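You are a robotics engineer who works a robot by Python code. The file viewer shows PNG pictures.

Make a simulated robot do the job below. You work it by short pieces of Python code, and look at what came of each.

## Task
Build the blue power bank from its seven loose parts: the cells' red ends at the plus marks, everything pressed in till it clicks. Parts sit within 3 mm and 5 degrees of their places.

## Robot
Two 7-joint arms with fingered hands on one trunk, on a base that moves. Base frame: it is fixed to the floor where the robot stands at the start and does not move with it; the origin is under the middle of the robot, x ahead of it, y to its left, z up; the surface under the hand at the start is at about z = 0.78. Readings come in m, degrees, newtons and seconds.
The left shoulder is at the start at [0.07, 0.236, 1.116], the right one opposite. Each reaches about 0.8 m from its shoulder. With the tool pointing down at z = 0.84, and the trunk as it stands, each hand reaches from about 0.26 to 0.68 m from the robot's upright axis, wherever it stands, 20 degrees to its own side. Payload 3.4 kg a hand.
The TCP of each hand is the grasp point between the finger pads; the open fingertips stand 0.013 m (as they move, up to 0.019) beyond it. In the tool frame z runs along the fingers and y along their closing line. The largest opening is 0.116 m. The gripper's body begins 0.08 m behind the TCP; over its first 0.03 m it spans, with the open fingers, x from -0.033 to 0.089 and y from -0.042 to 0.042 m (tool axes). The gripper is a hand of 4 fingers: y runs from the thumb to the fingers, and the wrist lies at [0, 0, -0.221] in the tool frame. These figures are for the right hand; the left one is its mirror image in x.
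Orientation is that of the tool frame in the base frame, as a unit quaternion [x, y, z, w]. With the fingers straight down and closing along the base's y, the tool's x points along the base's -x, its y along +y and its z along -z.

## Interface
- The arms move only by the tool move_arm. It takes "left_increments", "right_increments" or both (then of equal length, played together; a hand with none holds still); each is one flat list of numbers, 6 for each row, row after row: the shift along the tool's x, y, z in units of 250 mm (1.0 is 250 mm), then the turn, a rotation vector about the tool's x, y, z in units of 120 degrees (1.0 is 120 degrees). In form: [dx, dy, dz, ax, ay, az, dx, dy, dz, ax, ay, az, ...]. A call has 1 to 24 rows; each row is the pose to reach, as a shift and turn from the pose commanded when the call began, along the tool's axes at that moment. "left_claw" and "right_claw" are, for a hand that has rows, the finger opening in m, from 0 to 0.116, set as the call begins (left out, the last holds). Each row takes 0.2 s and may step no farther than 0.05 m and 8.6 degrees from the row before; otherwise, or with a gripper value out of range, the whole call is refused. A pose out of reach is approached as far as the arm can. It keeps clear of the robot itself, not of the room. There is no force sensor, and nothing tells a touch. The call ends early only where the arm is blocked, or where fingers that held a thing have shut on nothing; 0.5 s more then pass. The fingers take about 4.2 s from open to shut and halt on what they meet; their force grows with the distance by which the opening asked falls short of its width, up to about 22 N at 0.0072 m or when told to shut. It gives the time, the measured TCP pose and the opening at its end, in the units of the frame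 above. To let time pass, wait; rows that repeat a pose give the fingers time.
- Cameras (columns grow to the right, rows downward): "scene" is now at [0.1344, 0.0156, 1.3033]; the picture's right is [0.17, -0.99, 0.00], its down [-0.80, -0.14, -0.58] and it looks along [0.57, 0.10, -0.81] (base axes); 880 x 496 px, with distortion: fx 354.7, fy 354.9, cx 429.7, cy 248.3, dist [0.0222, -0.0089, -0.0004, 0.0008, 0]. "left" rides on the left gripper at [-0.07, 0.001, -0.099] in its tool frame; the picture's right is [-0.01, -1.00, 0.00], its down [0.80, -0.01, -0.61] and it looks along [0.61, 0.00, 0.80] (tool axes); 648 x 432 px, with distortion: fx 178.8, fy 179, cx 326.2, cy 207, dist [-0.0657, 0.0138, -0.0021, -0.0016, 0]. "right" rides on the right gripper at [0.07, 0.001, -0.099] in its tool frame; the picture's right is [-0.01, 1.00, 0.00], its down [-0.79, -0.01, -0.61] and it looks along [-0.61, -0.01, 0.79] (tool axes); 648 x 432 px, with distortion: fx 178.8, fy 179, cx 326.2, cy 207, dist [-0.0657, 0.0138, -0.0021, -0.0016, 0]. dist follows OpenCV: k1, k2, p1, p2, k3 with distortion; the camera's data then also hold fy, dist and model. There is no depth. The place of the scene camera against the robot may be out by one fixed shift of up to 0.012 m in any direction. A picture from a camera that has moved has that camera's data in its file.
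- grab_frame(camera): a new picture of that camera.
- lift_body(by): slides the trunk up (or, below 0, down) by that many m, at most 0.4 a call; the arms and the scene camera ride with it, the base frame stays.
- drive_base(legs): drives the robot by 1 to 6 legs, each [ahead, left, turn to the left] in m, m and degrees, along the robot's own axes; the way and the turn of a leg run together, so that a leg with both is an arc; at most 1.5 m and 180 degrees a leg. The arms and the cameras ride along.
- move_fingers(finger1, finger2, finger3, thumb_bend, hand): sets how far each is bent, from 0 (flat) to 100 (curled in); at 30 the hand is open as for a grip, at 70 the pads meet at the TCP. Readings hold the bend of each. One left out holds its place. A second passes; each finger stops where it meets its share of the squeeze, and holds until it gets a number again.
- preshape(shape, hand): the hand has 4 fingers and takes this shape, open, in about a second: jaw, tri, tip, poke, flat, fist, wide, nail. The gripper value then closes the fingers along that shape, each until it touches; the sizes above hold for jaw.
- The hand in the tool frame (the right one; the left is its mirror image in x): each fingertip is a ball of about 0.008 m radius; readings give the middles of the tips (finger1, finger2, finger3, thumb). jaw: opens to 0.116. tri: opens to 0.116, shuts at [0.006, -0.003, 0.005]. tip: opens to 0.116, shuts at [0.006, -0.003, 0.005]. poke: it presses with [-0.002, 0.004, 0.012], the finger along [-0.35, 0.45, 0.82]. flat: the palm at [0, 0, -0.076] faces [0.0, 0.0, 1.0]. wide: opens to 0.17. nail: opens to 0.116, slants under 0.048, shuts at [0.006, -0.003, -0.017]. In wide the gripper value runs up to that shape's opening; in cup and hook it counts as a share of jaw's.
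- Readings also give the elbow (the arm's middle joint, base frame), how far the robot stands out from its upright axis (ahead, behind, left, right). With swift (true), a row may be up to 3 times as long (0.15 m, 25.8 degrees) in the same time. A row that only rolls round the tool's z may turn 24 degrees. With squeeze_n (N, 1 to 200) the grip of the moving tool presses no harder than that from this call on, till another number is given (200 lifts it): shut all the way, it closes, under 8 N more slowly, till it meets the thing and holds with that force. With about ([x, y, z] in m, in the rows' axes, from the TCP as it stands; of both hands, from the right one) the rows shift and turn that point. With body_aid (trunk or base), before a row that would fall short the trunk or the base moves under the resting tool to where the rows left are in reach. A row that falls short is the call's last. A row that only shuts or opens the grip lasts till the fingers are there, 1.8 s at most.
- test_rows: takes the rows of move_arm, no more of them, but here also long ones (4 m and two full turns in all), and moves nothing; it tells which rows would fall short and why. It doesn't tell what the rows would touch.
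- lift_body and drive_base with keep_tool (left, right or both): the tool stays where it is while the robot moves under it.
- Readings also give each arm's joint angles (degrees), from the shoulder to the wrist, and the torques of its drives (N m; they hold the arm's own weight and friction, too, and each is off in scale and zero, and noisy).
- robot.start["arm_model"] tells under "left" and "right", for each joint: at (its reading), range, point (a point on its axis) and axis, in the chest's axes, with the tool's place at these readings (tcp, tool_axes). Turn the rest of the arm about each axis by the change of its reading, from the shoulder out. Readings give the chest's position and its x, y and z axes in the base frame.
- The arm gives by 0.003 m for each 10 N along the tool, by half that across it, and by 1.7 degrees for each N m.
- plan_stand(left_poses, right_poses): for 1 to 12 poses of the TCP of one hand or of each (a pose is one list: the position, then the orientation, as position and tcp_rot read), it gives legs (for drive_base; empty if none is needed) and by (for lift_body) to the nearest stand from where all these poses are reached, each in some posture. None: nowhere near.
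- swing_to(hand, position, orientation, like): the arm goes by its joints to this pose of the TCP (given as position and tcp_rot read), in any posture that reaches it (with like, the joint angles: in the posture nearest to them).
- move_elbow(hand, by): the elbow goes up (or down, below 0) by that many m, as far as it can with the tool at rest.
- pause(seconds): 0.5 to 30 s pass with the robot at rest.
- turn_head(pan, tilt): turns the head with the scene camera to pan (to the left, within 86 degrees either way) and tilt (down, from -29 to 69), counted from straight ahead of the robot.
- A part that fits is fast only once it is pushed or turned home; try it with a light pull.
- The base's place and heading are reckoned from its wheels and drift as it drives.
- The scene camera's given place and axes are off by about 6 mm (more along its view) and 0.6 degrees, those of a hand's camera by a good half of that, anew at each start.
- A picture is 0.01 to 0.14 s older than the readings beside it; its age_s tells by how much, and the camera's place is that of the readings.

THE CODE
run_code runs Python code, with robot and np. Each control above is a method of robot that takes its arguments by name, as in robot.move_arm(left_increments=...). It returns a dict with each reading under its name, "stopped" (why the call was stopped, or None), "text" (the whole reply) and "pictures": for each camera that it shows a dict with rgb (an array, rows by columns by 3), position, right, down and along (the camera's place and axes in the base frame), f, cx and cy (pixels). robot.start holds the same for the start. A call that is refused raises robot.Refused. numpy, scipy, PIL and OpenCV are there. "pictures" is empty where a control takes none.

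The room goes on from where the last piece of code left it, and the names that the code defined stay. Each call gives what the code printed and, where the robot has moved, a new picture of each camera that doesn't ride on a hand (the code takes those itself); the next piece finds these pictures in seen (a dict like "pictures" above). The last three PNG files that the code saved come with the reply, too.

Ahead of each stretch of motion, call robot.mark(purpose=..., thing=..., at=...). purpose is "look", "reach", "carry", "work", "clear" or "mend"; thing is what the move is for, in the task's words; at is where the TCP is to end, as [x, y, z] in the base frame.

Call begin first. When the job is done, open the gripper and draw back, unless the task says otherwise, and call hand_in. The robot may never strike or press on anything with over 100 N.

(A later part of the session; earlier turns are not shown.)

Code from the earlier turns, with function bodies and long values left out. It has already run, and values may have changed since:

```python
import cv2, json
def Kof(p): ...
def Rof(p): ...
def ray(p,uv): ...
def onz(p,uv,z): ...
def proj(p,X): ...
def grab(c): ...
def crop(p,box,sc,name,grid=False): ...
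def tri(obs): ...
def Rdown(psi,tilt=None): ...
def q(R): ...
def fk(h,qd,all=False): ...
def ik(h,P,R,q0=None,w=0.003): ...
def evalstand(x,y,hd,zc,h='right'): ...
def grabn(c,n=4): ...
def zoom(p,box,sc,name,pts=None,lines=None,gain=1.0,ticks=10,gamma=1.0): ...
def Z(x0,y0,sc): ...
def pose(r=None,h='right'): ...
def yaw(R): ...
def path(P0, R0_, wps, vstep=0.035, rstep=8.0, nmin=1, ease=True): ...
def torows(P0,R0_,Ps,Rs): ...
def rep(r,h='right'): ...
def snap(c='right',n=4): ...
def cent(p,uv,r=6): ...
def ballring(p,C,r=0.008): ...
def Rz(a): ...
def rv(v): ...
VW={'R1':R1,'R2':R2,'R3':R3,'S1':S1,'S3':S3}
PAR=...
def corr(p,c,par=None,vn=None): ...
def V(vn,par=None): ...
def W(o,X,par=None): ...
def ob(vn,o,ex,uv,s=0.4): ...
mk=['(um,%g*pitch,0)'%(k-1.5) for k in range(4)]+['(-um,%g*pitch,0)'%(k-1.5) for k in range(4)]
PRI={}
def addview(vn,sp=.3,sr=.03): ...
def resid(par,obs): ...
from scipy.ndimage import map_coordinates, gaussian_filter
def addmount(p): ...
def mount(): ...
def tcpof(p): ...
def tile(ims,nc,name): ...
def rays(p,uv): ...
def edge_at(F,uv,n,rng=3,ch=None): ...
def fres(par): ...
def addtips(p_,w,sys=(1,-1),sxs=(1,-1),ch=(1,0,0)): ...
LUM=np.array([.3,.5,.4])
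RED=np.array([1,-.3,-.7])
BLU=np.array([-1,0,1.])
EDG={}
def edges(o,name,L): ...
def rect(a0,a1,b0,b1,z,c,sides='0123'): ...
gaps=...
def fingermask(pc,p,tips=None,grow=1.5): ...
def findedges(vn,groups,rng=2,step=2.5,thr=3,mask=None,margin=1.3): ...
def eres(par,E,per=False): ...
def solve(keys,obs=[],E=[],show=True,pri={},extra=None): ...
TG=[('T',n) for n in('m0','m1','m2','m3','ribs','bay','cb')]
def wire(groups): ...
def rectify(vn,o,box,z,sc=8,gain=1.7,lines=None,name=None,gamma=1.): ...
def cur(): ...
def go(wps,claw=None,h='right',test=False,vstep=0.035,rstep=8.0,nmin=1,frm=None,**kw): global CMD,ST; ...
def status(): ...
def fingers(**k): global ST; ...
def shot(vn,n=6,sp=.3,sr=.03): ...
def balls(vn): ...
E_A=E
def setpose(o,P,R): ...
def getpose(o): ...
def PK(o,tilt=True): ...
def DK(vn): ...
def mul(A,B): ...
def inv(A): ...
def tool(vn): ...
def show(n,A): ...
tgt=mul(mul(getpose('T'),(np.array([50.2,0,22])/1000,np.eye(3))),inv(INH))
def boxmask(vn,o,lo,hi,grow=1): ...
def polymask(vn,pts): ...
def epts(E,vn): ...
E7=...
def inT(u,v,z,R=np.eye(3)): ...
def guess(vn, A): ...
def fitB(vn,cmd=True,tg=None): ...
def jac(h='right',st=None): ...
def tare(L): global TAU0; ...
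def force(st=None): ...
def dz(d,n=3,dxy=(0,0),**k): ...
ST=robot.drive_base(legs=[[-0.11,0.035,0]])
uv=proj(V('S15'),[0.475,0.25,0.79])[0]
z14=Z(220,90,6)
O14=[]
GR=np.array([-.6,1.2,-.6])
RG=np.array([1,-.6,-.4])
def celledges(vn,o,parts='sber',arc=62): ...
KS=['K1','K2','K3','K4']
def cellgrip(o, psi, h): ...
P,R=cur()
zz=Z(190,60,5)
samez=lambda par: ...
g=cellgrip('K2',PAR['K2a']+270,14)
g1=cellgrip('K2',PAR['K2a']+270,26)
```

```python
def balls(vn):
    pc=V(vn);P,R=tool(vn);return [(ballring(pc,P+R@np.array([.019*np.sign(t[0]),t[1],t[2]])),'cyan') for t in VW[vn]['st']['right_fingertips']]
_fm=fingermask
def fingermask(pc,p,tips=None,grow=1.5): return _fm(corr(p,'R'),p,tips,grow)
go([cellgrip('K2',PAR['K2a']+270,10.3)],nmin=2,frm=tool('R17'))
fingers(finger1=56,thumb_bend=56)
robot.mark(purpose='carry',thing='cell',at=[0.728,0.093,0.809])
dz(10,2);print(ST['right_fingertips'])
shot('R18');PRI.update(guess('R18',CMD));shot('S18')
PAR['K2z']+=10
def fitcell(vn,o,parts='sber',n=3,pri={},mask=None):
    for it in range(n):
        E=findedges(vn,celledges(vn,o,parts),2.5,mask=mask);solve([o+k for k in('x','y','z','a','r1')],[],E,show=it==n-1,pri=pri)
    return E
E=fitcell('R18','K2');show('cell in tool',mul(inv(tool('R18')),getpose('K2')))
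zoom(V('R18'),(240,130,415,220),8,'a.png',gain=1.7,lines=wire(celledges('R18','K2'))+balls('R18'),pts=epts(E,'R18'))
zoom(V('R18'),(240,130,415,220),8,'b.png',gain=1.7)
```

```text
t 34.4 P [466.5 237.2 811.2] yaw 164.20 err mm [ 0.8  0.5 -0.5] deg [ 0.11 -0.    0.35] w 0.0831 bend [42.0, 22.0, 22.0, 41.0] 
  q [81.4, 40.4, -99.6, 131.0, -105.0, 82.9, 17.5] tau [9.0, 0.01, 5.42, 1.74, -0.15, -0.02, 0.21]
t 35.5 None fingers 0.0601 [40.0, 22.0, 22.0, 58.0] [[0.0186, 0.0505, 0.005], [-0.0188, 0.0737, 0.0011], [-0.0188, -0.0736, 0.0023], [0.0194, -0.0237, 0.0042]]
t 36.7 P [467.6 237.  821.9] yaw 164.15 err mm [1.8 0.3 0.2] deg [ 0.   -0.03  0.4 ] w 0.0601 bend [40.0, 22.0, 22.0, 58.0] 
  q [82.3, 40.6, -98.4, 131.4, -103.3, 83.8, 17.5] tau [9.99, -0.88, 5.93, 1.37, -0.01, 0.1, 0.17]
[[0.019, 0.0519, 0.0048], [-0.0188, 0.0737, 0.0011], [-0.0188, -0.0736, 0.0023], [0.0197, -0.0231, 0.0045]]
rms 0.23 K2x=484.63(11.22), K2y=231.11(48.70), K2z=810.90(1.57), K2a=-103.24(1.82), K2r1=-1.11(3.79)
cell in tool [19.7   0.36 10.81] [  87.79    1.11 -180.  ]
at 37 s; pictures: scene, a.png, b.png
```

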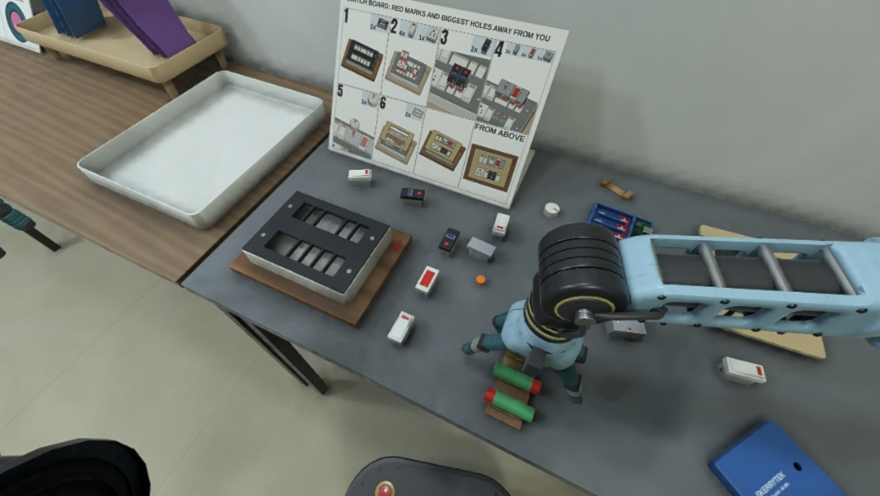

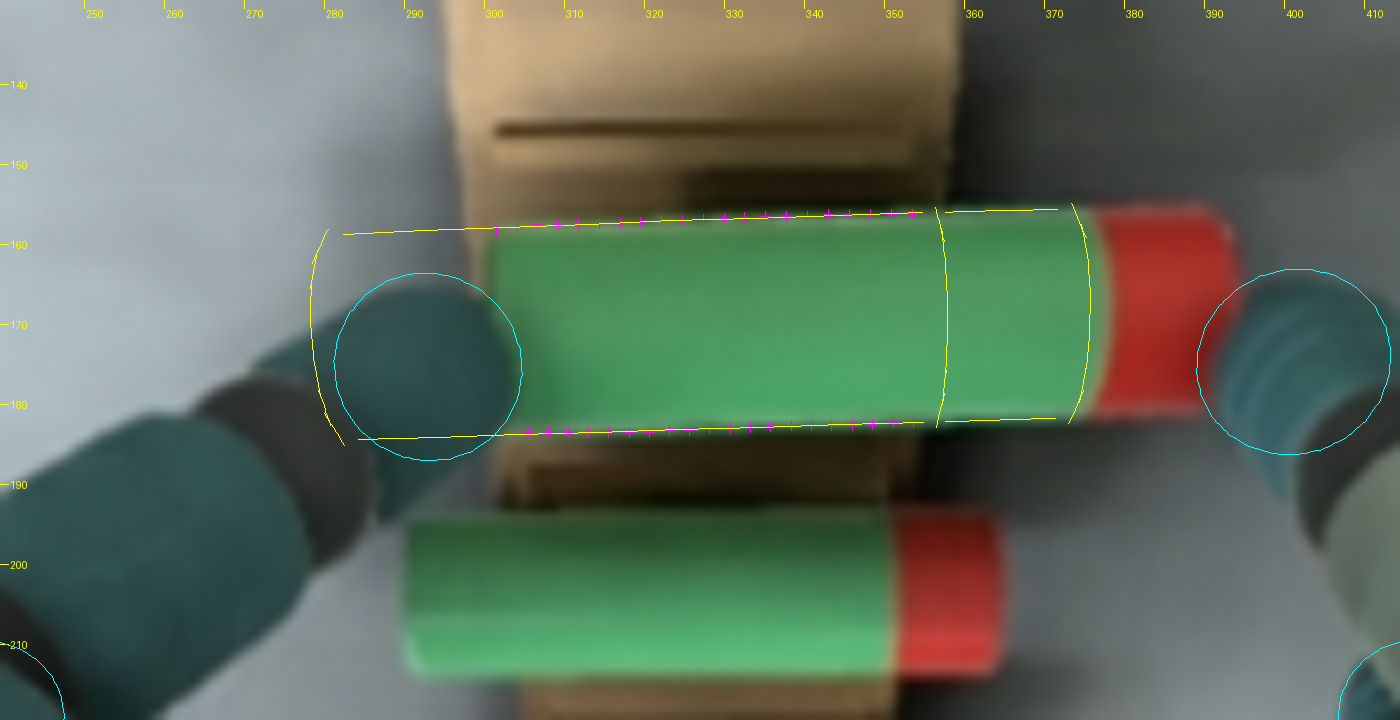

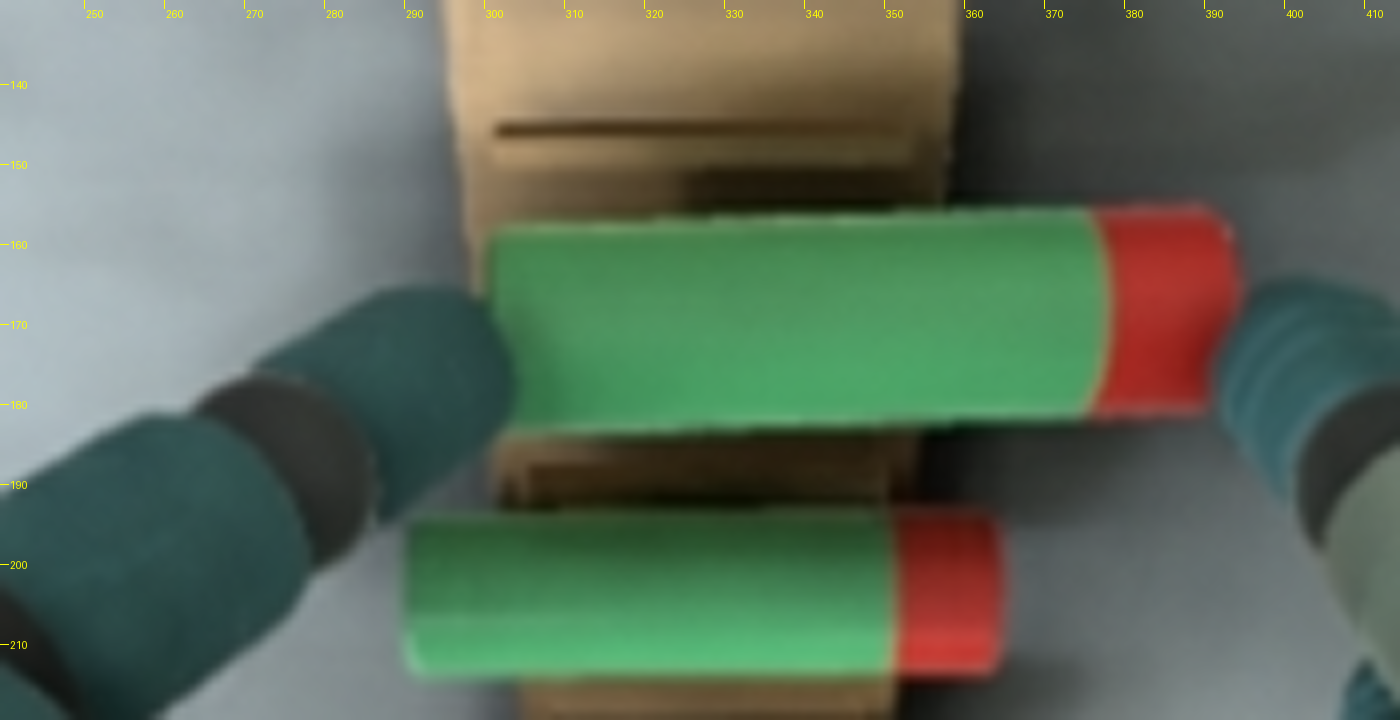

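```python
Rk=Rz(90)@np.diag([1,-1,-1.])
setpose('K2',*mul(tool('R18'),(np.array([.019,.0145,.0155]),Rk)))
E=fitcell('R18','K2',n=4);INH=mul(inv(tool('R18')),getpose('K2'));show('cell in tool',INH)
print([(e[7][:12],r_.mean().round(2)) for e,r_ in zip(E,eres(PAR,E,True))])
zoom(V('R18'),(270,135,425,205),9,'a.png',gain=1.7,lines=wire(celledges('R18','K2'))+balls('R18'),pts=epts(E,'R18'))
zoom(V('S18'),(450,280,610,440),6,'b.png',gain=1.5)
```

```text
rms 0.74 K2x=480.28(0.19), K2y=217.83(0.07), K2z=808.66(0.37), K2a=-106.63(0.36), K2r1=5.92(0.76)
cell in tool [19.05 14.32 13.05] [ 91.19  -5.92 180.  ]
[('(-Cl+1,Cr*0.', np.float64(-0.16)), ('(Cb+1,Cq*0.9', np.float64(-0.39)), ('(-Cl+1,Cr*-0', np.float64(-0.2)), ('(Cb+1,Cq*-0.', np.float64(-0.46)), ('(Cb,Cq*1.022', np.float64(-0.13)), ('(-Cl,Cr*1.02', np.float64(0.38)), ('(Cl,Cq*1.022', np.float64(0.07)), ('(Cb,Cq*1.005', np.float64(0.06)), ('(-Cl,Cr*1.00', np.float64(0.17)), ('(Cl,Cq*1.005', np.float64(-0.07)), ('(Cb,Cq*0.846', np.float64(-0.04)), ('(Cb,Cq*0.593', np.float64(-0.04)), ('(Cb,Cq*0.286', np.float64(-0.14)), ('(Cb,Cq*-0.02', np.float64(-0.03)), ('(Cb,Cq*-0.27', np.float64(-0.22))]
at 37 s; pictures: a.png, b.png
```

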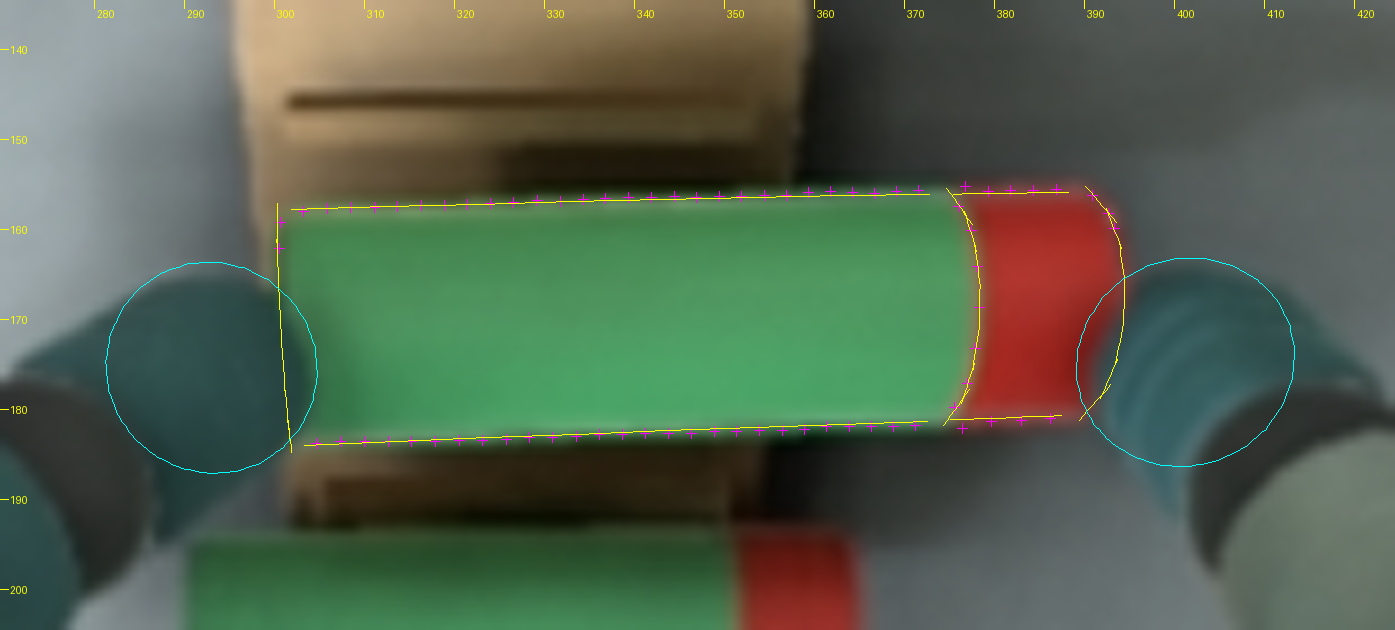

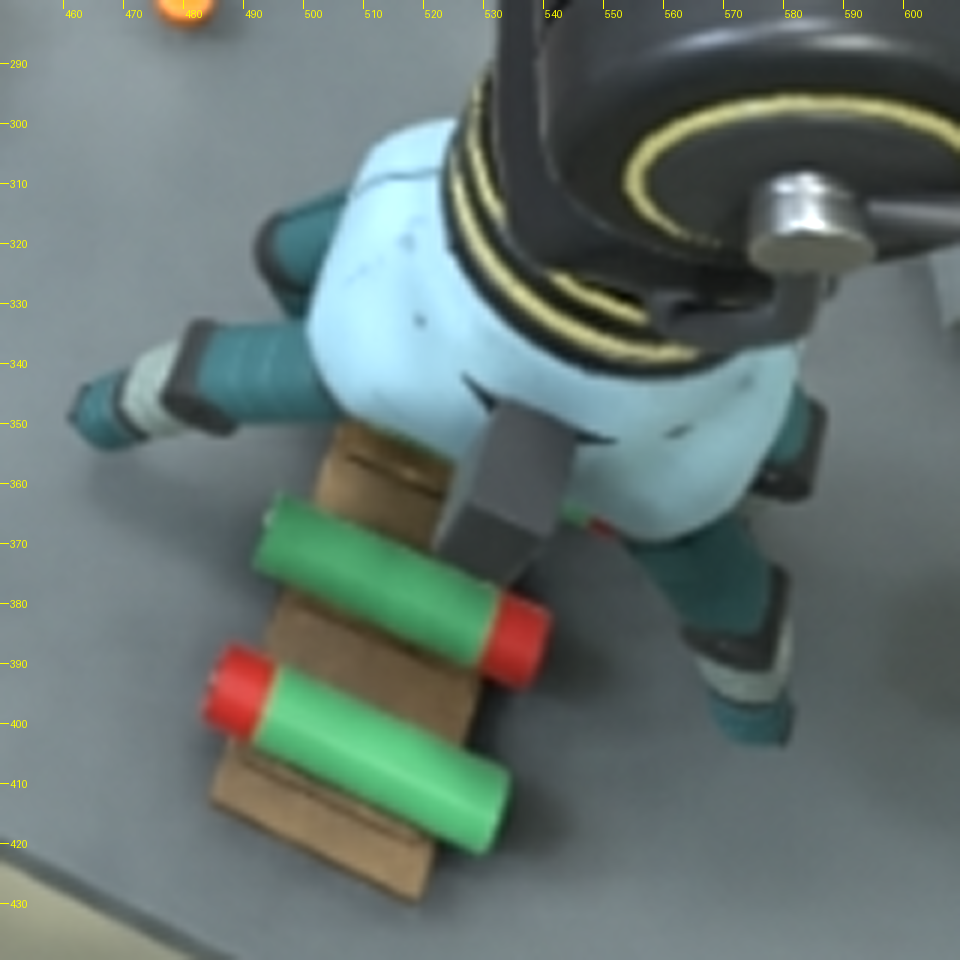

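```python
INH=(np.array([.0185,.0145,.015]),Rk)
TC=[g for g in TG if g[1]!='bay']
T_A=getpose('T')
ms=polymask('S17',[(560,234),(880,234),(880,400),(560,400)])
for it in range(3):
    E=findedges('S17',TC,2,mask=ms);solve(['Tx','Ty','Ta'],[],E,show=it==2,pri={'Ta':(249.3,.3)})
zoom(V('S17'),(575,195,665,250),12,'c.png',gain=1.7,lines=wire(TG))
UC=-0.7
def bayv(k): return (k-1.5)*PAR['pitch']
tgt=mul(inT(UC,bayv(1),32),inv(INH));show('tgt',tgt)
P,R=CMD
go([(P*.88+tgt[0]*.12+[0,0,.03],R),(P*.3+tgt[0]*.7+[0,0,.028],tgt[1]),tgt],frm=CMD)
shot('R19');PRI.update(guess('R19',CMD));shot('S19',sp=3,sr=.2);print(ST['right_fingertips'])
setpose('K2',*mul(tool('R19'),INH))
zoom(V('R19'),(240,60,450,230),6,'a.png',gain=1.7,lines=wire(TG+celledges('R19','K2')))
zoom(V('S19'),(565,170,675,270),10,'b.png',gain=1.7)
```

```text
Traceback (most recent call last):
  File "code41", line 5, in <module>
    ms=polymask('S17',[(560,234),(880,234),(880,400),(560,400)])
  File "code27", line 8, in polymask
    m=np.zeros(VW[vn]['F'].shape[:2],np.uint8);cv2.fillPoly(m,[np.array(pts).round().astype(np.int32)],1);return m
               ~~^^^^
KeyError: 'S17'
at 37 s; pictures: none, as the robot has not moved
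```

```python
ms=polymask('S18',[(560,231),(880,231),(880,400),(560,400)])
for it in range(4):
    E=findedges('S18',TC,2,mask=ms);solve(['Tx','Ty','Ta'],[],E,show=it==3,pri={'Ta':(249.3,.3)})
zoom(V('S18'),(575,195,665,250),12,'c.png',gain=1.7,lines=wire(TG))
assert np.linalg.norm(getpose('T')[0]-T_A[0])<.012
UC=-0.7
def bayv(k): return (k-1.5)*PAR['pitch']
tgt=mul(inT(UC,bayv(1),32),inv(INH));show('tgt',tgt)
P,R=CMD
go([(P*.88+tgt[0]*.12+[0,0,.03],R),(P*.3+tgt[0]*.7+[0,0,.028],tgt[1]),tgt],frm=CMD)
shot('R19');PRI.update(guess('R19',CMD));shot('S19',sp=3,sr=.2);print(ST['right_fingertips'])
setpose('K2',*mul(tool('R19'),INH))
zoom(V('R19'),(240,60,450,230),6,'a.png',gain=1.7,lines=wire(TG+celledges('R19','K2')))
zoom(V('S19'),(565,170,675,270),10,'b.png',gain=1.7)
```

```text
rms 1.62 Tx=758.14(0.16), Ty=82.43(0.18), Ta=249.38(0.25)
tgt [735.78 107.09 830.9 ] [-20.62   0.   180.  ]
t 39.3 P [734.  108.2 828.5] yaw 159.12 err mm [-1.8  1.1 -2.4] deg [-0.42 -0.42  0.26] w 0.0599 bend [39.0, 22.0, 22.0, 58.0] 
  q [84.1, 33.0, -92.5, 66.3, -92.1, 83.3, -35.8] tau [14.71, 0.11, 5.81, 0.76, -0.13, -0.04, 0.22]
[[0.019, 0.0519, 0.0048], [-0.0188, 0.0737, 0.0011], [-0.0188, -0.0736, 0.0023], [0.0184, -0.0231, 0.0033]]
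at 39 s; pictures: scene, c.png, a.png, b.png
```

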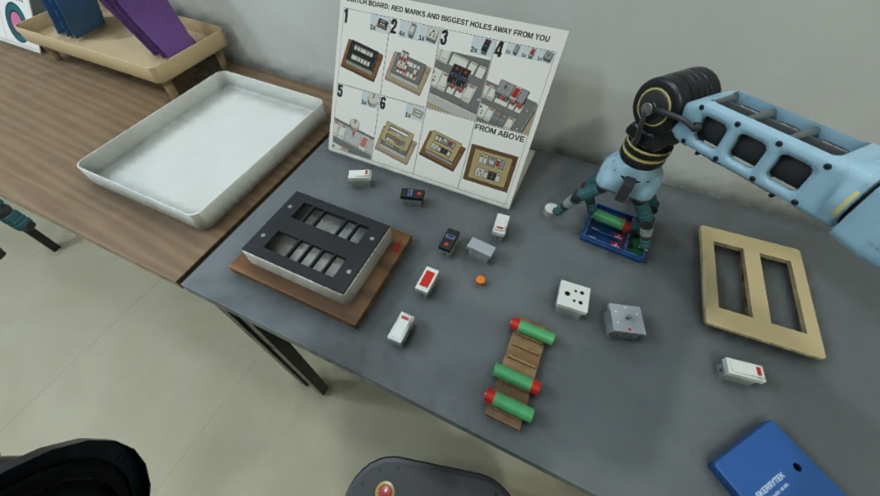

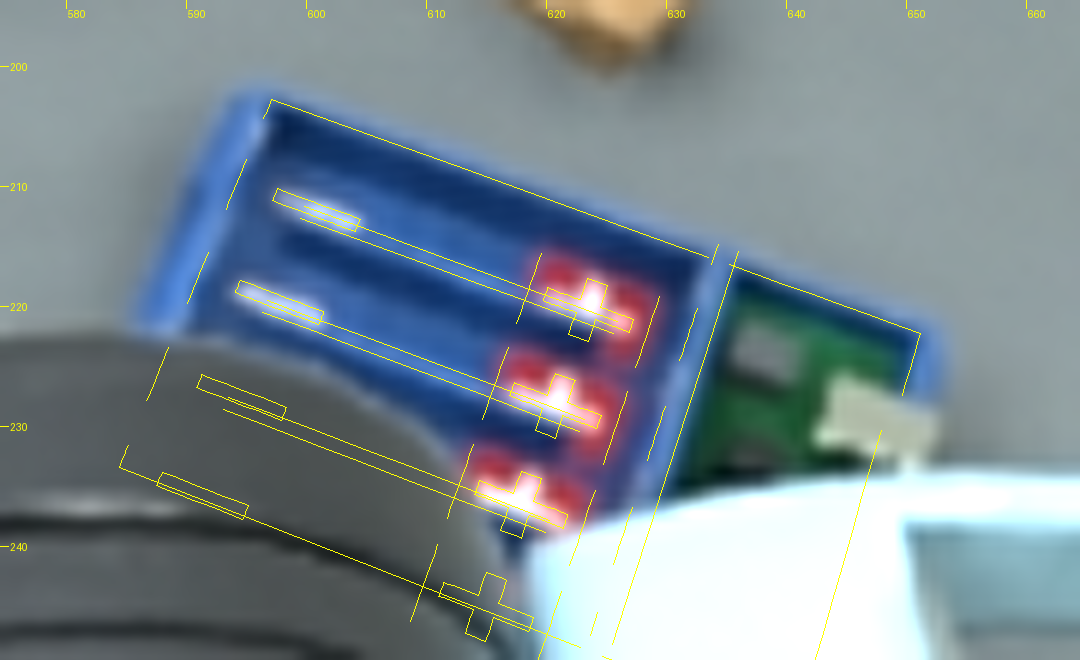

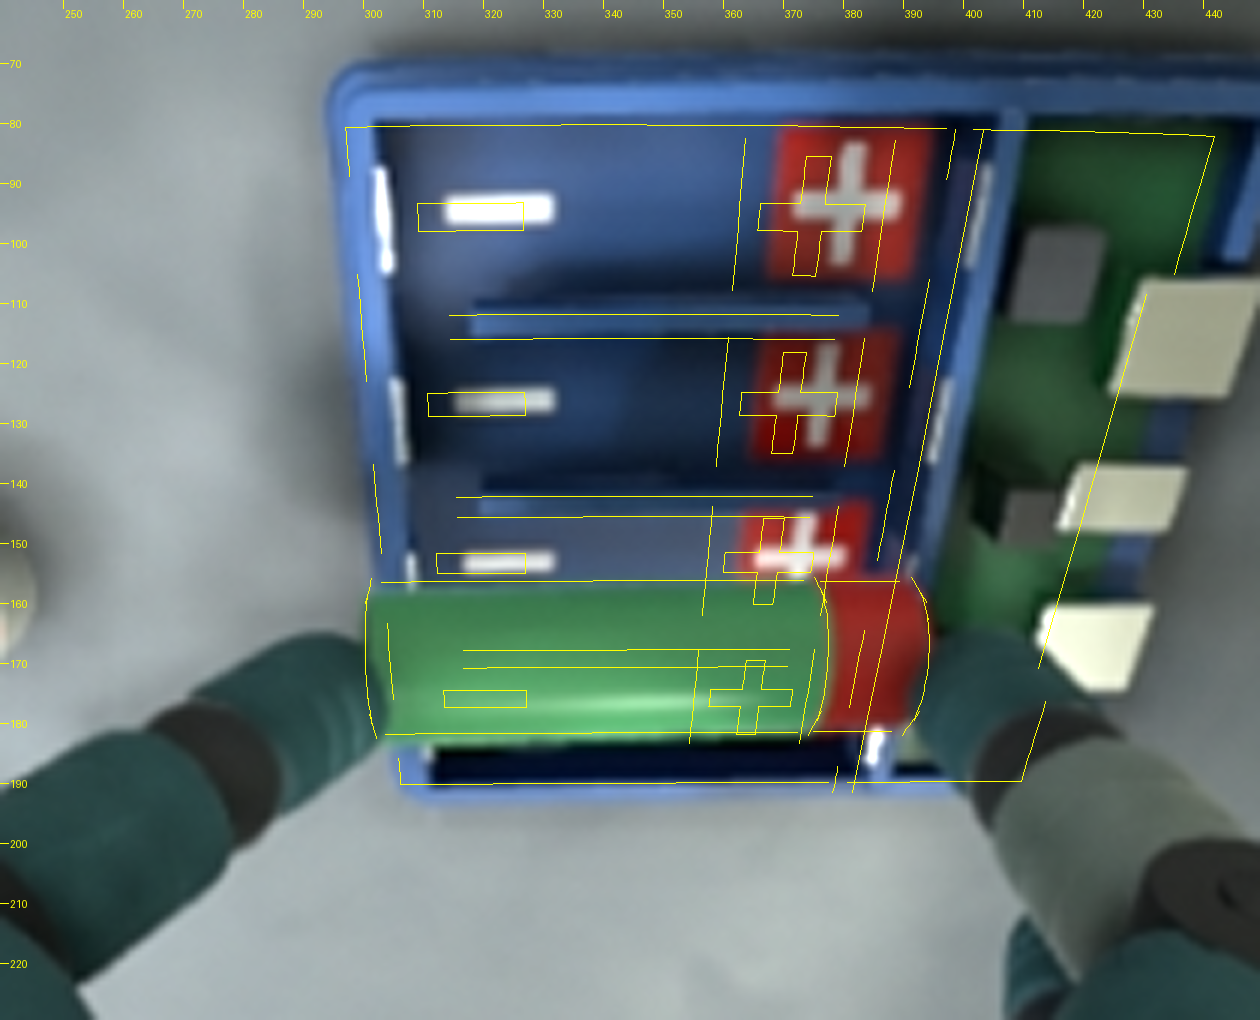

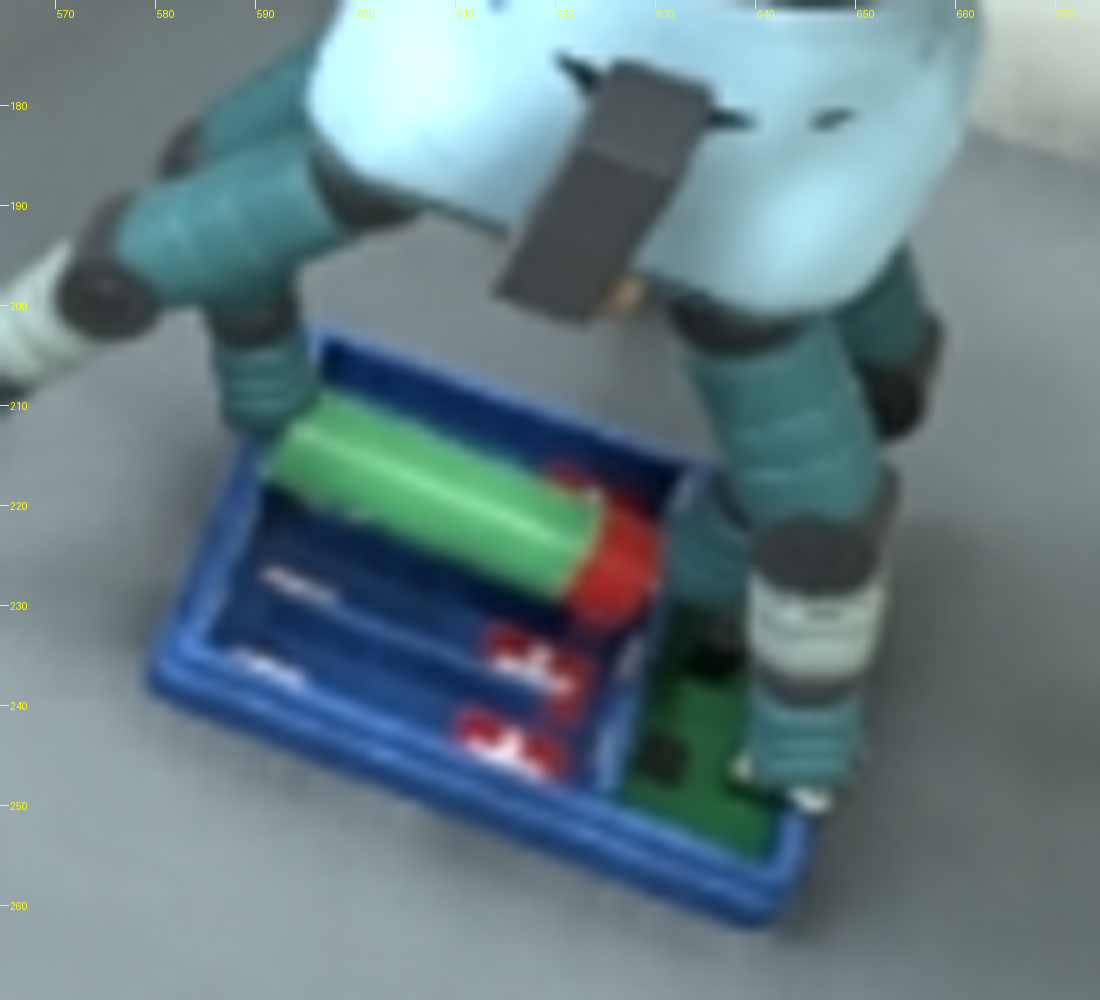

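```python
def coarse(vn,groups,rng=10,mask=None):
    # best pixel shift of the model's edges
    pc=V(vn);F=gaussian_filter(pc['F'],(.7,.7,0));U=[];N=[];C=[]
    fm=fingermask(pc,VW[vn]) if vn[0]=='R' else np.zeros(F.shape[:2],np.uint8)
    if mask is not None: fm=fm|mask
    for o,name in groups:
        for a,b,n,c,src in EDG[(o,name)]:
            A=np.array(eval(a,{'np':np},PAR),float);B=np.array(eval(b,{'np':np},PAR),float);k=max(1,int(np.linalg.norm(B-A)/2.5))
            X=A+np.outer((np.arange(k)+.5)/k,B-A);u=proj(pc,W(o,X));d=proj(pc,W(o,X+n*.5))-u;d/=np.linalg.norm(d,axis=1)[:,None]
            U+=list(u);N+=list(d);C+=[c]*k
    U,N,C=map(np.array,(U,N,C));best=(-1e9,)
    smp=lambda P:np.stack([map_coordinates(F[...,c],[P[:,1],P[:,0]],order=1) for c in range(3)],1)
    for dx in np.arange(-rng,rng+.1,1):
        for dy in np.arange(-rng,rng+.1,1):
            Q=U+[dx,dy];ok=map_coordinates(fm,[Q[:,1],Q[:,0]],order=0,cval=1)==0
            s=(np.tanh(((smp(Q-N)-smp(Q+N))*C).sum(1)/25)*ok).sum()
            if s>best[0]: best=(s,dx,dy)
    return np.array(best[1:])
def shiftobj(vn,o,d):
    pc=V(vn);P=W(o,[0,0,0]);Q=onz(pc,proj(pc,P)[0]+d,P[2]);PAR[o+'x'],PAR[o+'y']=Q[0]*1000,Q[1]*1000
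def shiftview(vn,o,d):
    pc=V(vn);D=(W(o,[0,0,0])-pc['position'])@pc['along']*1000;PAR[vn+'d0']-=d[0]*D/pc['f'];PAR[vn+'d1']-=d[1]*D/pc['f']
def cellmask(vn,os_,grow=1):
    pc=V(vn);m=np.zeros(pc['F'].shape[:2],np.uint8);t=np.linspace(0,6.28,24)
    for o in os_:
        X=np.concatenate([np.c_[np.full(24,x),9.2*np.cos(t),9.2*np.sin(t)] for x in(-32.5,32.5)])
        cv2.fillConvexPoly(m,cv2.convexHull(proj(pc,W(o,X)).round().astype(np.int32)),1)
    return cv2.dilate(m,np.ones((2*grow+1,2*grow+1),np.uint8))
def scenehand(sn,vn,grow=1.5):
    pc=V(sn);P,R=tool(vn);m=np.zeros(pc['F'].shape[:2],np.uint8)
    for t in VW[vn]['st']['right_fingertips']:
        t=np.array(t);t[0]=.019*np.sign(t[0]);sy=np.sign(t[1]);k=np.array([t[0],sy*.062,-.036]);b=np.array([t[0],sy*.03,-.072])
        for A,B,r0,r1 in((t,k,.008,.011),(k,b,.012,.013)):
            for s in np.linspace(0,1,12):
                cv2.fillConvexPoly(m,proj(pc,ballring(pc,P+R@(A+(B-A)*s),r0+(r1-r0)*s+grow/1000)).round().astype(np.int32),1)
    for c,r_ in(([0,0,-.1],.046),([.075,0,-.105],.02),([-.055,0,-.1],.016)): cv2.fillConvexPoly(m,proj(pc,ballring(pc,P+R@np.array(c),r_)).round().astype(np.int32),1)
    return m
# edges of the tray that the scene camera sees from the near side
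PAR.update(Wo=46.2,Wb=48.7,uo0=-37.5,uo3=67.3,Zt=-3.)
edges('T','sc',rect('u0','u3','-Wi','Wi','H',-LUM,'23')+sum([rect('u0','u1',a,b,'H',-LUM,'0') for a,b in gaps],[])+rect('u2','u3','-Wi','Wi','Hd',-LUM,'0')+sum([rect('um-Sq','um+Sq','%g*pitch'%(k-1.5),'%g*pitch+Sv'%(k-1.5),0,RED,'013') for k in range(4)],[])+sum([rect('-Rl','Rl','%g*pitch-Rw'%k,'%g*pitch+Rw'%k,'Rh',LUM,'2') for k in(-1,0,1)],[]))
edges('T','usb',sum([rect('50.2+Ar','50.2+Af',a,b,h,LUM,'23') for a,b,h in[('Ab-Aw','Ab+Aw','4.3+Ah'),('-Ab-Aw','-Ab+Aw','4.3+Ah'),('-Cc','Cc','4.3+Ch')]],[]))
edges('T','bay2',rect('u2','u3','-Wi','Wi','H',-BLU,'23')+rect('u2','u3','-Wi','Wi','Hd',-BLU,'0'))
TC=[('T',n) for n in('m0','m1','m2','m3','ribs','cb')]
PLACED={}
def seat():
    for o,k in PLACED.items(): setpose(o,*inT(UC,bayv(k),9.15))
def fitall(vn,sn,o,movetray=True,crs=True,tilt=(0,3)):
    global INH
    setpose(o,*mul(tool(vn),INH));seat()
    if crs: shiftobj(vn,'T',coarse(vn,TC,9,cellmask(vn,[o])))
    for it in range(3):
        seat();E1=findedges(vn,TC,2,mask=cellmask(vn,[o]+list(PLACED),2),thr=2)
        if movetray: solve(['Tx','Ty','Tz','Ta']+DK(vn),[],E1,show=False)
        else: solve(DK(vn),[],E1,show=False)
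        setpose(o,*mul(tool(vn),INH))
    seat()
    if crs: shiftview(sn,'T',coarse(sn,[('T','sc')]+celledges(sn,o),5,scenehand(sn,vn)))
    for k in DK(sn): PRI[k]=(PAR[k],3 if int(k[-1])<3 else .15)
    for it in range(3):
        hm=scenehand(sn,vn)
        E2=findedges(sn,[('T','sc')],1.3,mask=hm|cellmask(sn,[o]+list(PLACED),1))+findedges(sn,celledges(sn,o),1.8,mask=hm)+findedges(vn,celledges(vn,o),2.5)
        solve(DK(sn)+[o+k for k in('x','y','z','a','r1')],[],E2,show=it==2,pri={o+'r1':tilt})
    INH=mul(inv(tool(vn)),getpose(o))
    show('cell in tray',mul(inv(getpose('T')),getpose(o)));show('in hand',INH);show('tool',tool(vn));show('cmd',CMD);show('tray',getpose('T'))
    return E1+E2
def around(vn,X,w,h): u=proj(V(vn),X)[0];return (u[0]-w,u[1]-h,u[0]+w,u[1]+h)
E=fitall('R19','S19','K2')
zoom(V('R19'),around('R19',W('K2',[0,0,0])+[.015,0,0],75,55),9,'a.png',gain=1.7,lines=wire(TC+celledges('R19','K2')),pts=epts(E,'R19'))
zoom(V('S19'),around('S19',W('T',[10,0,10]),42,35),14,'b.png',gain=1.7,lines=wire([('T','sc')]+celledges('S19','K2')),pts=epts(E,'S19'))
```

```text
rms 1.26 S19d0=3.67(1.62), S19d1=1.03(1.55), S19d2=-2.87(2.17), S19d3=0.04(0.12), S19d4=0.02(0.13), S19d5=-0.06(0.13), K2x=748.11(0.11), K2y=87.32(0.06), K2z=819.32(0.18), K2a=-110.87(0.22), K2r1=4.06(0.43)
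cell in tray [ -5.48 -11.26  32.8 ] [-1.02  4.06 -0.4 ]
in hand [19.32 13.99 12.  ] [ 90.23  -4.15 180.  ]
tool [735.04 107.21 831.43] [-20.62   0.4  179.92]
cmd [735.78 107.09 830.9 ] [-20.62   0.   180.  ]
tray [756.84  78.34 786.51] [-109.87    0.      0.  ]
at 39 s; pictures: a.png, b.png
```

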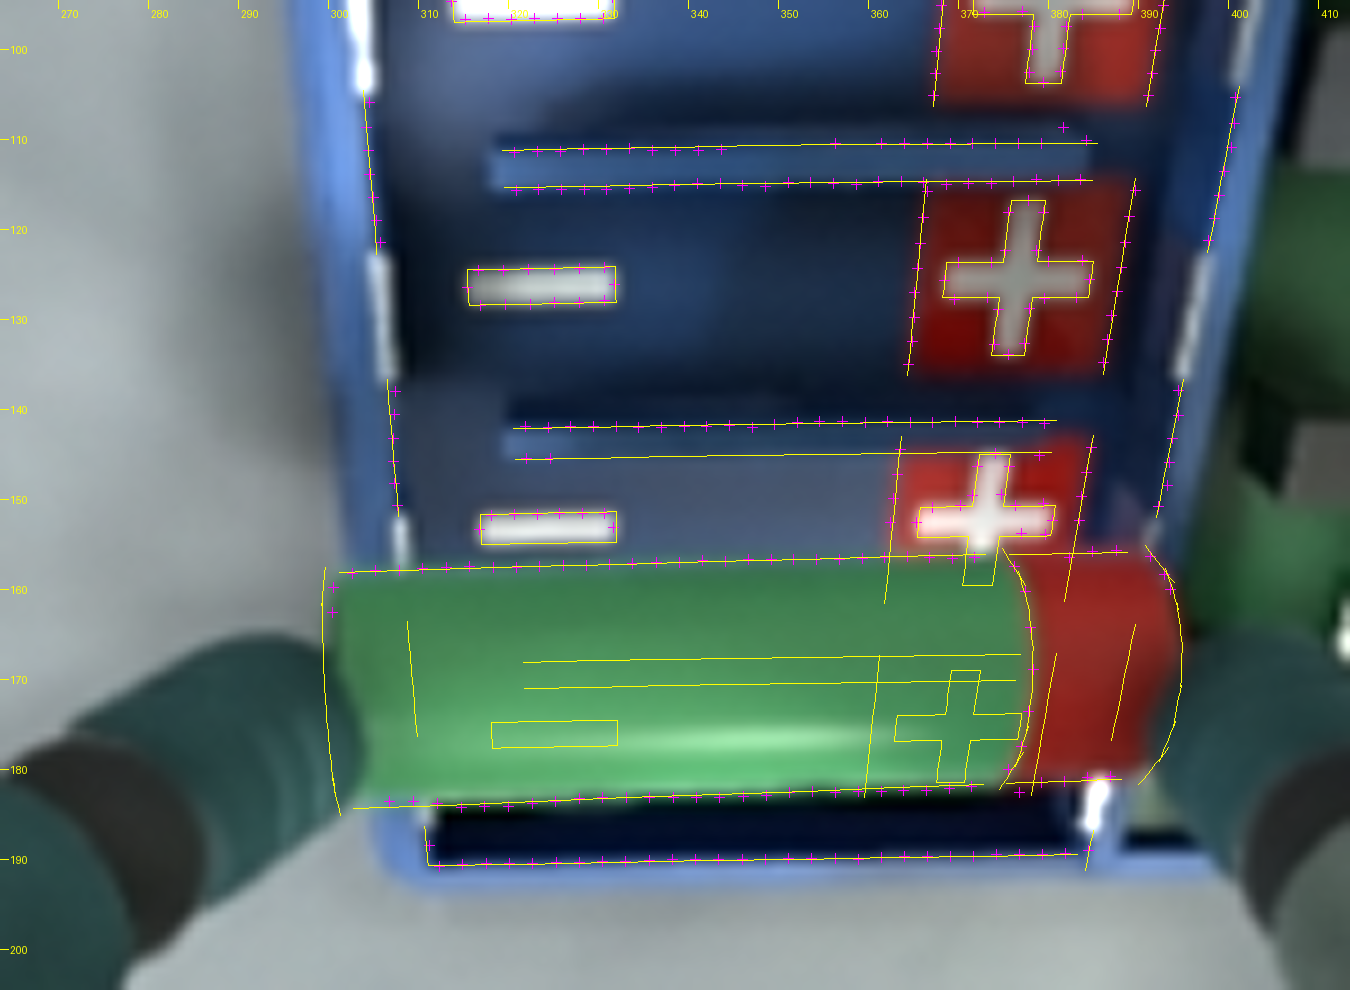

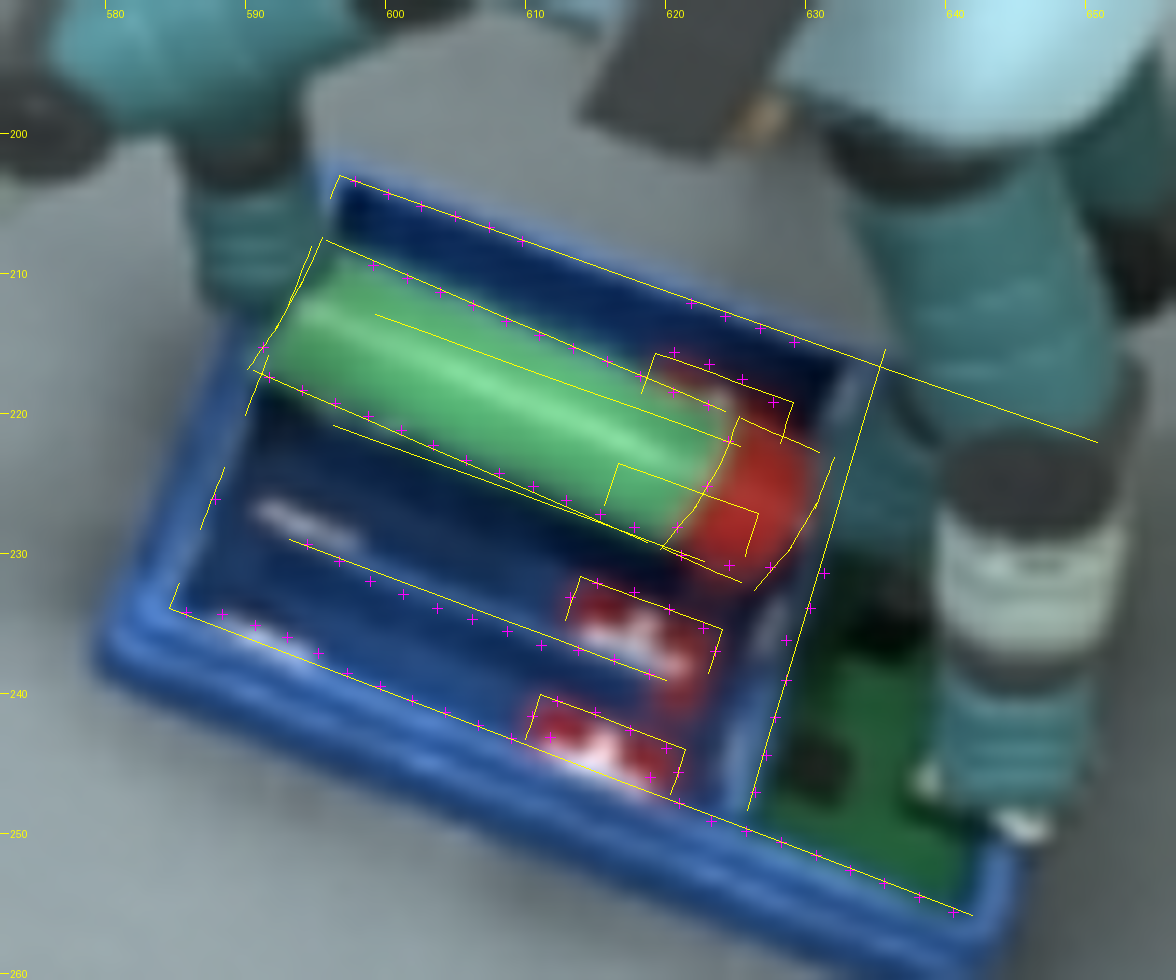

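```python
vn,sn,o='R19','S19','K2'
def fingermask(pc,p,tips=None,grow=0.6): return _fm(corr(p,'R'),p,tips,grow)
for it in range(3):
    hm=scenehand(sn,vn)
    E2=findedges(sn,[('T','sc')],1.3,mask=hm|cellmask(sn,[o],1))+findedges(sn,celledges(sn,o),1.8,mask=hm)+findedges(vn,celledges(vn,o),2.5,thr=2)
    solve(DK(sn)+[o+k for k in('x','y','z','a','r1')]+['Cl','Cr','Cq','Cb'],[],E2,show=it==2,extra=lambda p:[(p['Cr']-p['Cl']*9.14/32.5)/.06,(p['Cq']-p['Cr'])/.05,(p['Cb']-p['Cl']*20.71/32.5)/.06])
INH=mul(inv(tool(vn)),getpose(o));show('cell in tray',mul(inv(getpose('T')),getpose(o)));show('in hand',INH)
print([(e[0],e[7][:10],r_.mean().round(2)) for e,r_ in zip(E2,eres(PAR,E2,True)) if e[1]==o])
zoom(V('R19'),around('R19',W('K2',[0,0,0]),62,35),11,'a.png',gain=1.7,lines=wire(celledges('R19','K2'))+balls('R19'),pts=epts(E2,'R19'))
rectify('R19','T',(-42,-5,42,50),12.6,15,name='b.png',gain=1.6)
```

```text
rms 1.1 S19d0=4.26(1.64), S19d1=0.55(1.54), S19d2=-2.27(2.18), S19d3=0.03(0.12), S19d4=0.00(0.13), S19d5=-0.03(0.13), K2x=748.19(0.10), K2y=87.04(0.06), K2z=819.62(0.18), K2a=-110.71(0.23), K2r1=3.72(0.44), Cl=31.96(0.09), Cr=9.07(0.04), Cq=9.09(0.06), Cb=20.36(0.07)
cell in tray [ -5.24 -11.1   33.11] [-0.86  3.72 -0.4 ]
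in hand [19.49 14.22 11.69] [  90.08   -3.8  -180.  ]
[('S19', '(-Cl+1,Cr*', np.float64(0.23)), ('S19', '(-Cl+1,Cr*', np.float64(0.17)), ('S19', '(Cb+1,Cq*-', np.float64(0.21)), ('S19', '(Cb,Cq*0.3', np.float64(-0.1)), ('S19', '(Cb,Cq*-0.', np.float64(0.1)), ('S19', '(Cb,Cq*-0.', np.float64(-0.0)), ('S19', '(-Cl,Cr*-0', np.float64(-0.42)), ('S19', '(Cl,Cq*-0.', np.float64(-0.1)), ('R19', '(-Cl+1,Cr*', np.float64(-0.06)), ('R19', '(Cb+1,Cq*0', np.float64(-0.83)), ('R19', '(-Cl+1,Cr*', np.float64(-0.19)), ('R19', '(Cb+1,Cq*-', np.float64(-0.15)), ('R19', '(Cb,Cq*1.0', np.float64(0.01)), ('R19', '(-Cl,Cr*1.', np.float64(0.09)), ('R19', '(Cl,Cq*1.0', np.float64(0.2)), ('R19', '(Cb,Cq*1.0', np.float64(0.12)), ('R19', '(-Cl,Cr*1.', np.float64(0.1)), ('R19', '(Cl,Cq*1.0', np.float64(-0.0)), ('R19', '(Cb,Cq*0.8', np.float64(0.02)), ('R19', '(Cl,Cq*0.8', np.float64(-0.11)), ('R19', '(Cb,Cq*0.5', np.float64(0.12)), ('R19', '(Cb,Cq*0.2', np.float64(0.02)), ('R19', '(Cb,Cq*-0.', np.float64(-0.09)), ('R19', '(Cb,Cq*-0.', np.float64(-0.4))]
at 39 s; pictures: a.png, b.png
```

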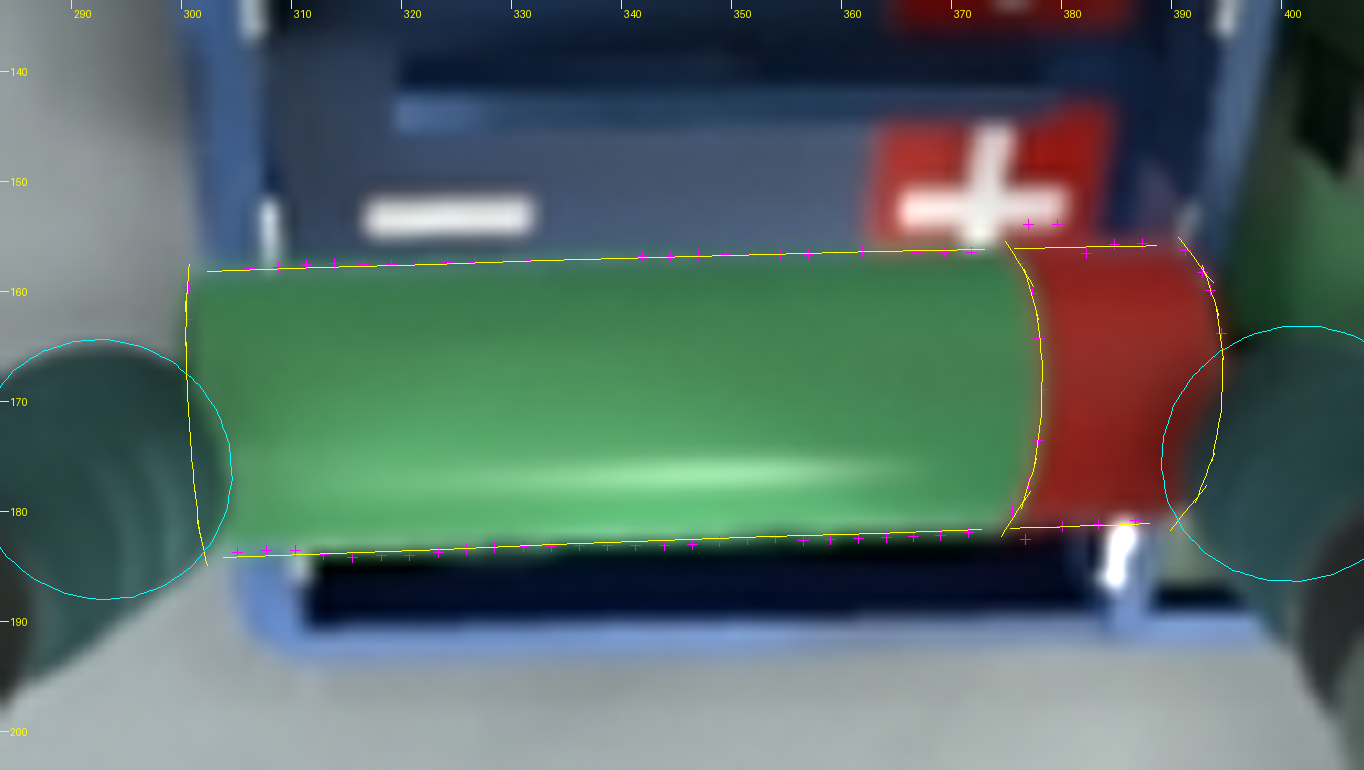

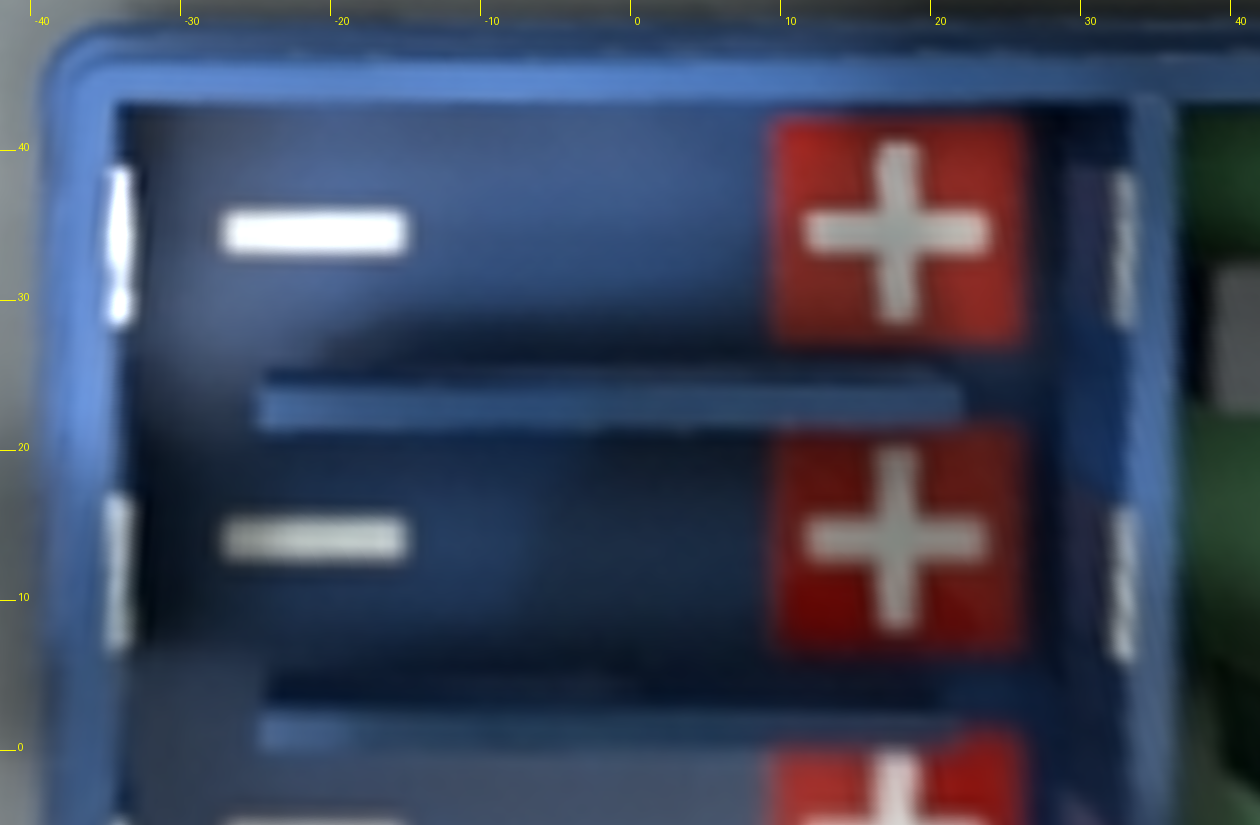

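```python
UC=-0.9
def level(A):
    # cell pose in the hand without spin about its own axis
    return A
def celltgt(k,z,du=0,dv=0): return mul(inT(UC+du,bayv(k)+dv,z),inv(INH))
go([celltgt(1,28),celltgt(1,23.5)],frm=tool('R19'),vstep=.004,rstep=2)
def look(n,o,**k):
    vn,sn='R%d'%n,'S%d'%n
    shot(vn);PRI.update(guess(vn,CMD));shot(sn)
    global LS
    for a,b in zip(DK(sn),DK(LS)): PAR[a]=PAR[b]
    LS=sn;print(ST['right_fingertips'])
    E=fitall(vn,sn,o,**k)
    zoom(V(vn),around(vn,W(o,[0,0,0])+tool(vn)[1][:,0]*.01,75,50),8,'a.png',gain=1.7,lines=wire(TC+celledges(vn,o)),pts=epts(E,vn))
    tile([zoom(V(sn),around(sn,W('T',[10,0,10]),42,35),8,None,gain=1.7,lines=L) for L in (wire([('T','sc')]+celledges(sn,o)),None)],2,'b.png')
    return E
LS='S19'
E=look(20,'K2',movetray=False,crs=False)
```

```text
t 40.8 P [733.7 103.7 819.6] yaw 160.12 err mm [ 0.3  0.1 -1.1] deg [-0.02  0.05  0.09] w 0.0599 bend [39.0, 22.0, 22.0, 58.0] 
  q [83.9, 30.8, -94.1, 64.2, -93.9, 84.2, -36.4] tau [14.37, -0.7, 5.83, 0.57, -0.15, 0.01, 0.23]
[[0.019, 0.0519, 0.0048], [-0.0188, 0.0737, 0.0011], [-0.0188, -0.0736, 0.0023], [0.0184, -0.0231, 0.0033]]
rms 0.83 S20d0=4.26(1.63), S20d1=1.00(1.50), S20d2=-3.11(2.05), S20d3=0.05(0.12), S20d4=-0.02(0.12), S20d5=-0.05(0.13), K2x=748.90(0.08), K2y=82.79(0.05), K2z=810.21(0.15), K2a=-109.87(0.20), K2r1=0.16(0.38)
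cell in tray [-1.48 -8.99 23.69] [ 0.    0.16 -0.08]
in hand [19.55 14.23 11.81] [ 90.27  -3.93 179.99]
tool [735.51 103.45 821.09] [-19.6    0.09 176.23]
cmd [733.42 103.65 820.74] [-19.79   0.01 176.2 ]
tray [756.84  78.34 786.51] [-109.87    0.      0.  ]
at 41 s; pictures: scene, a.png, b.png
```

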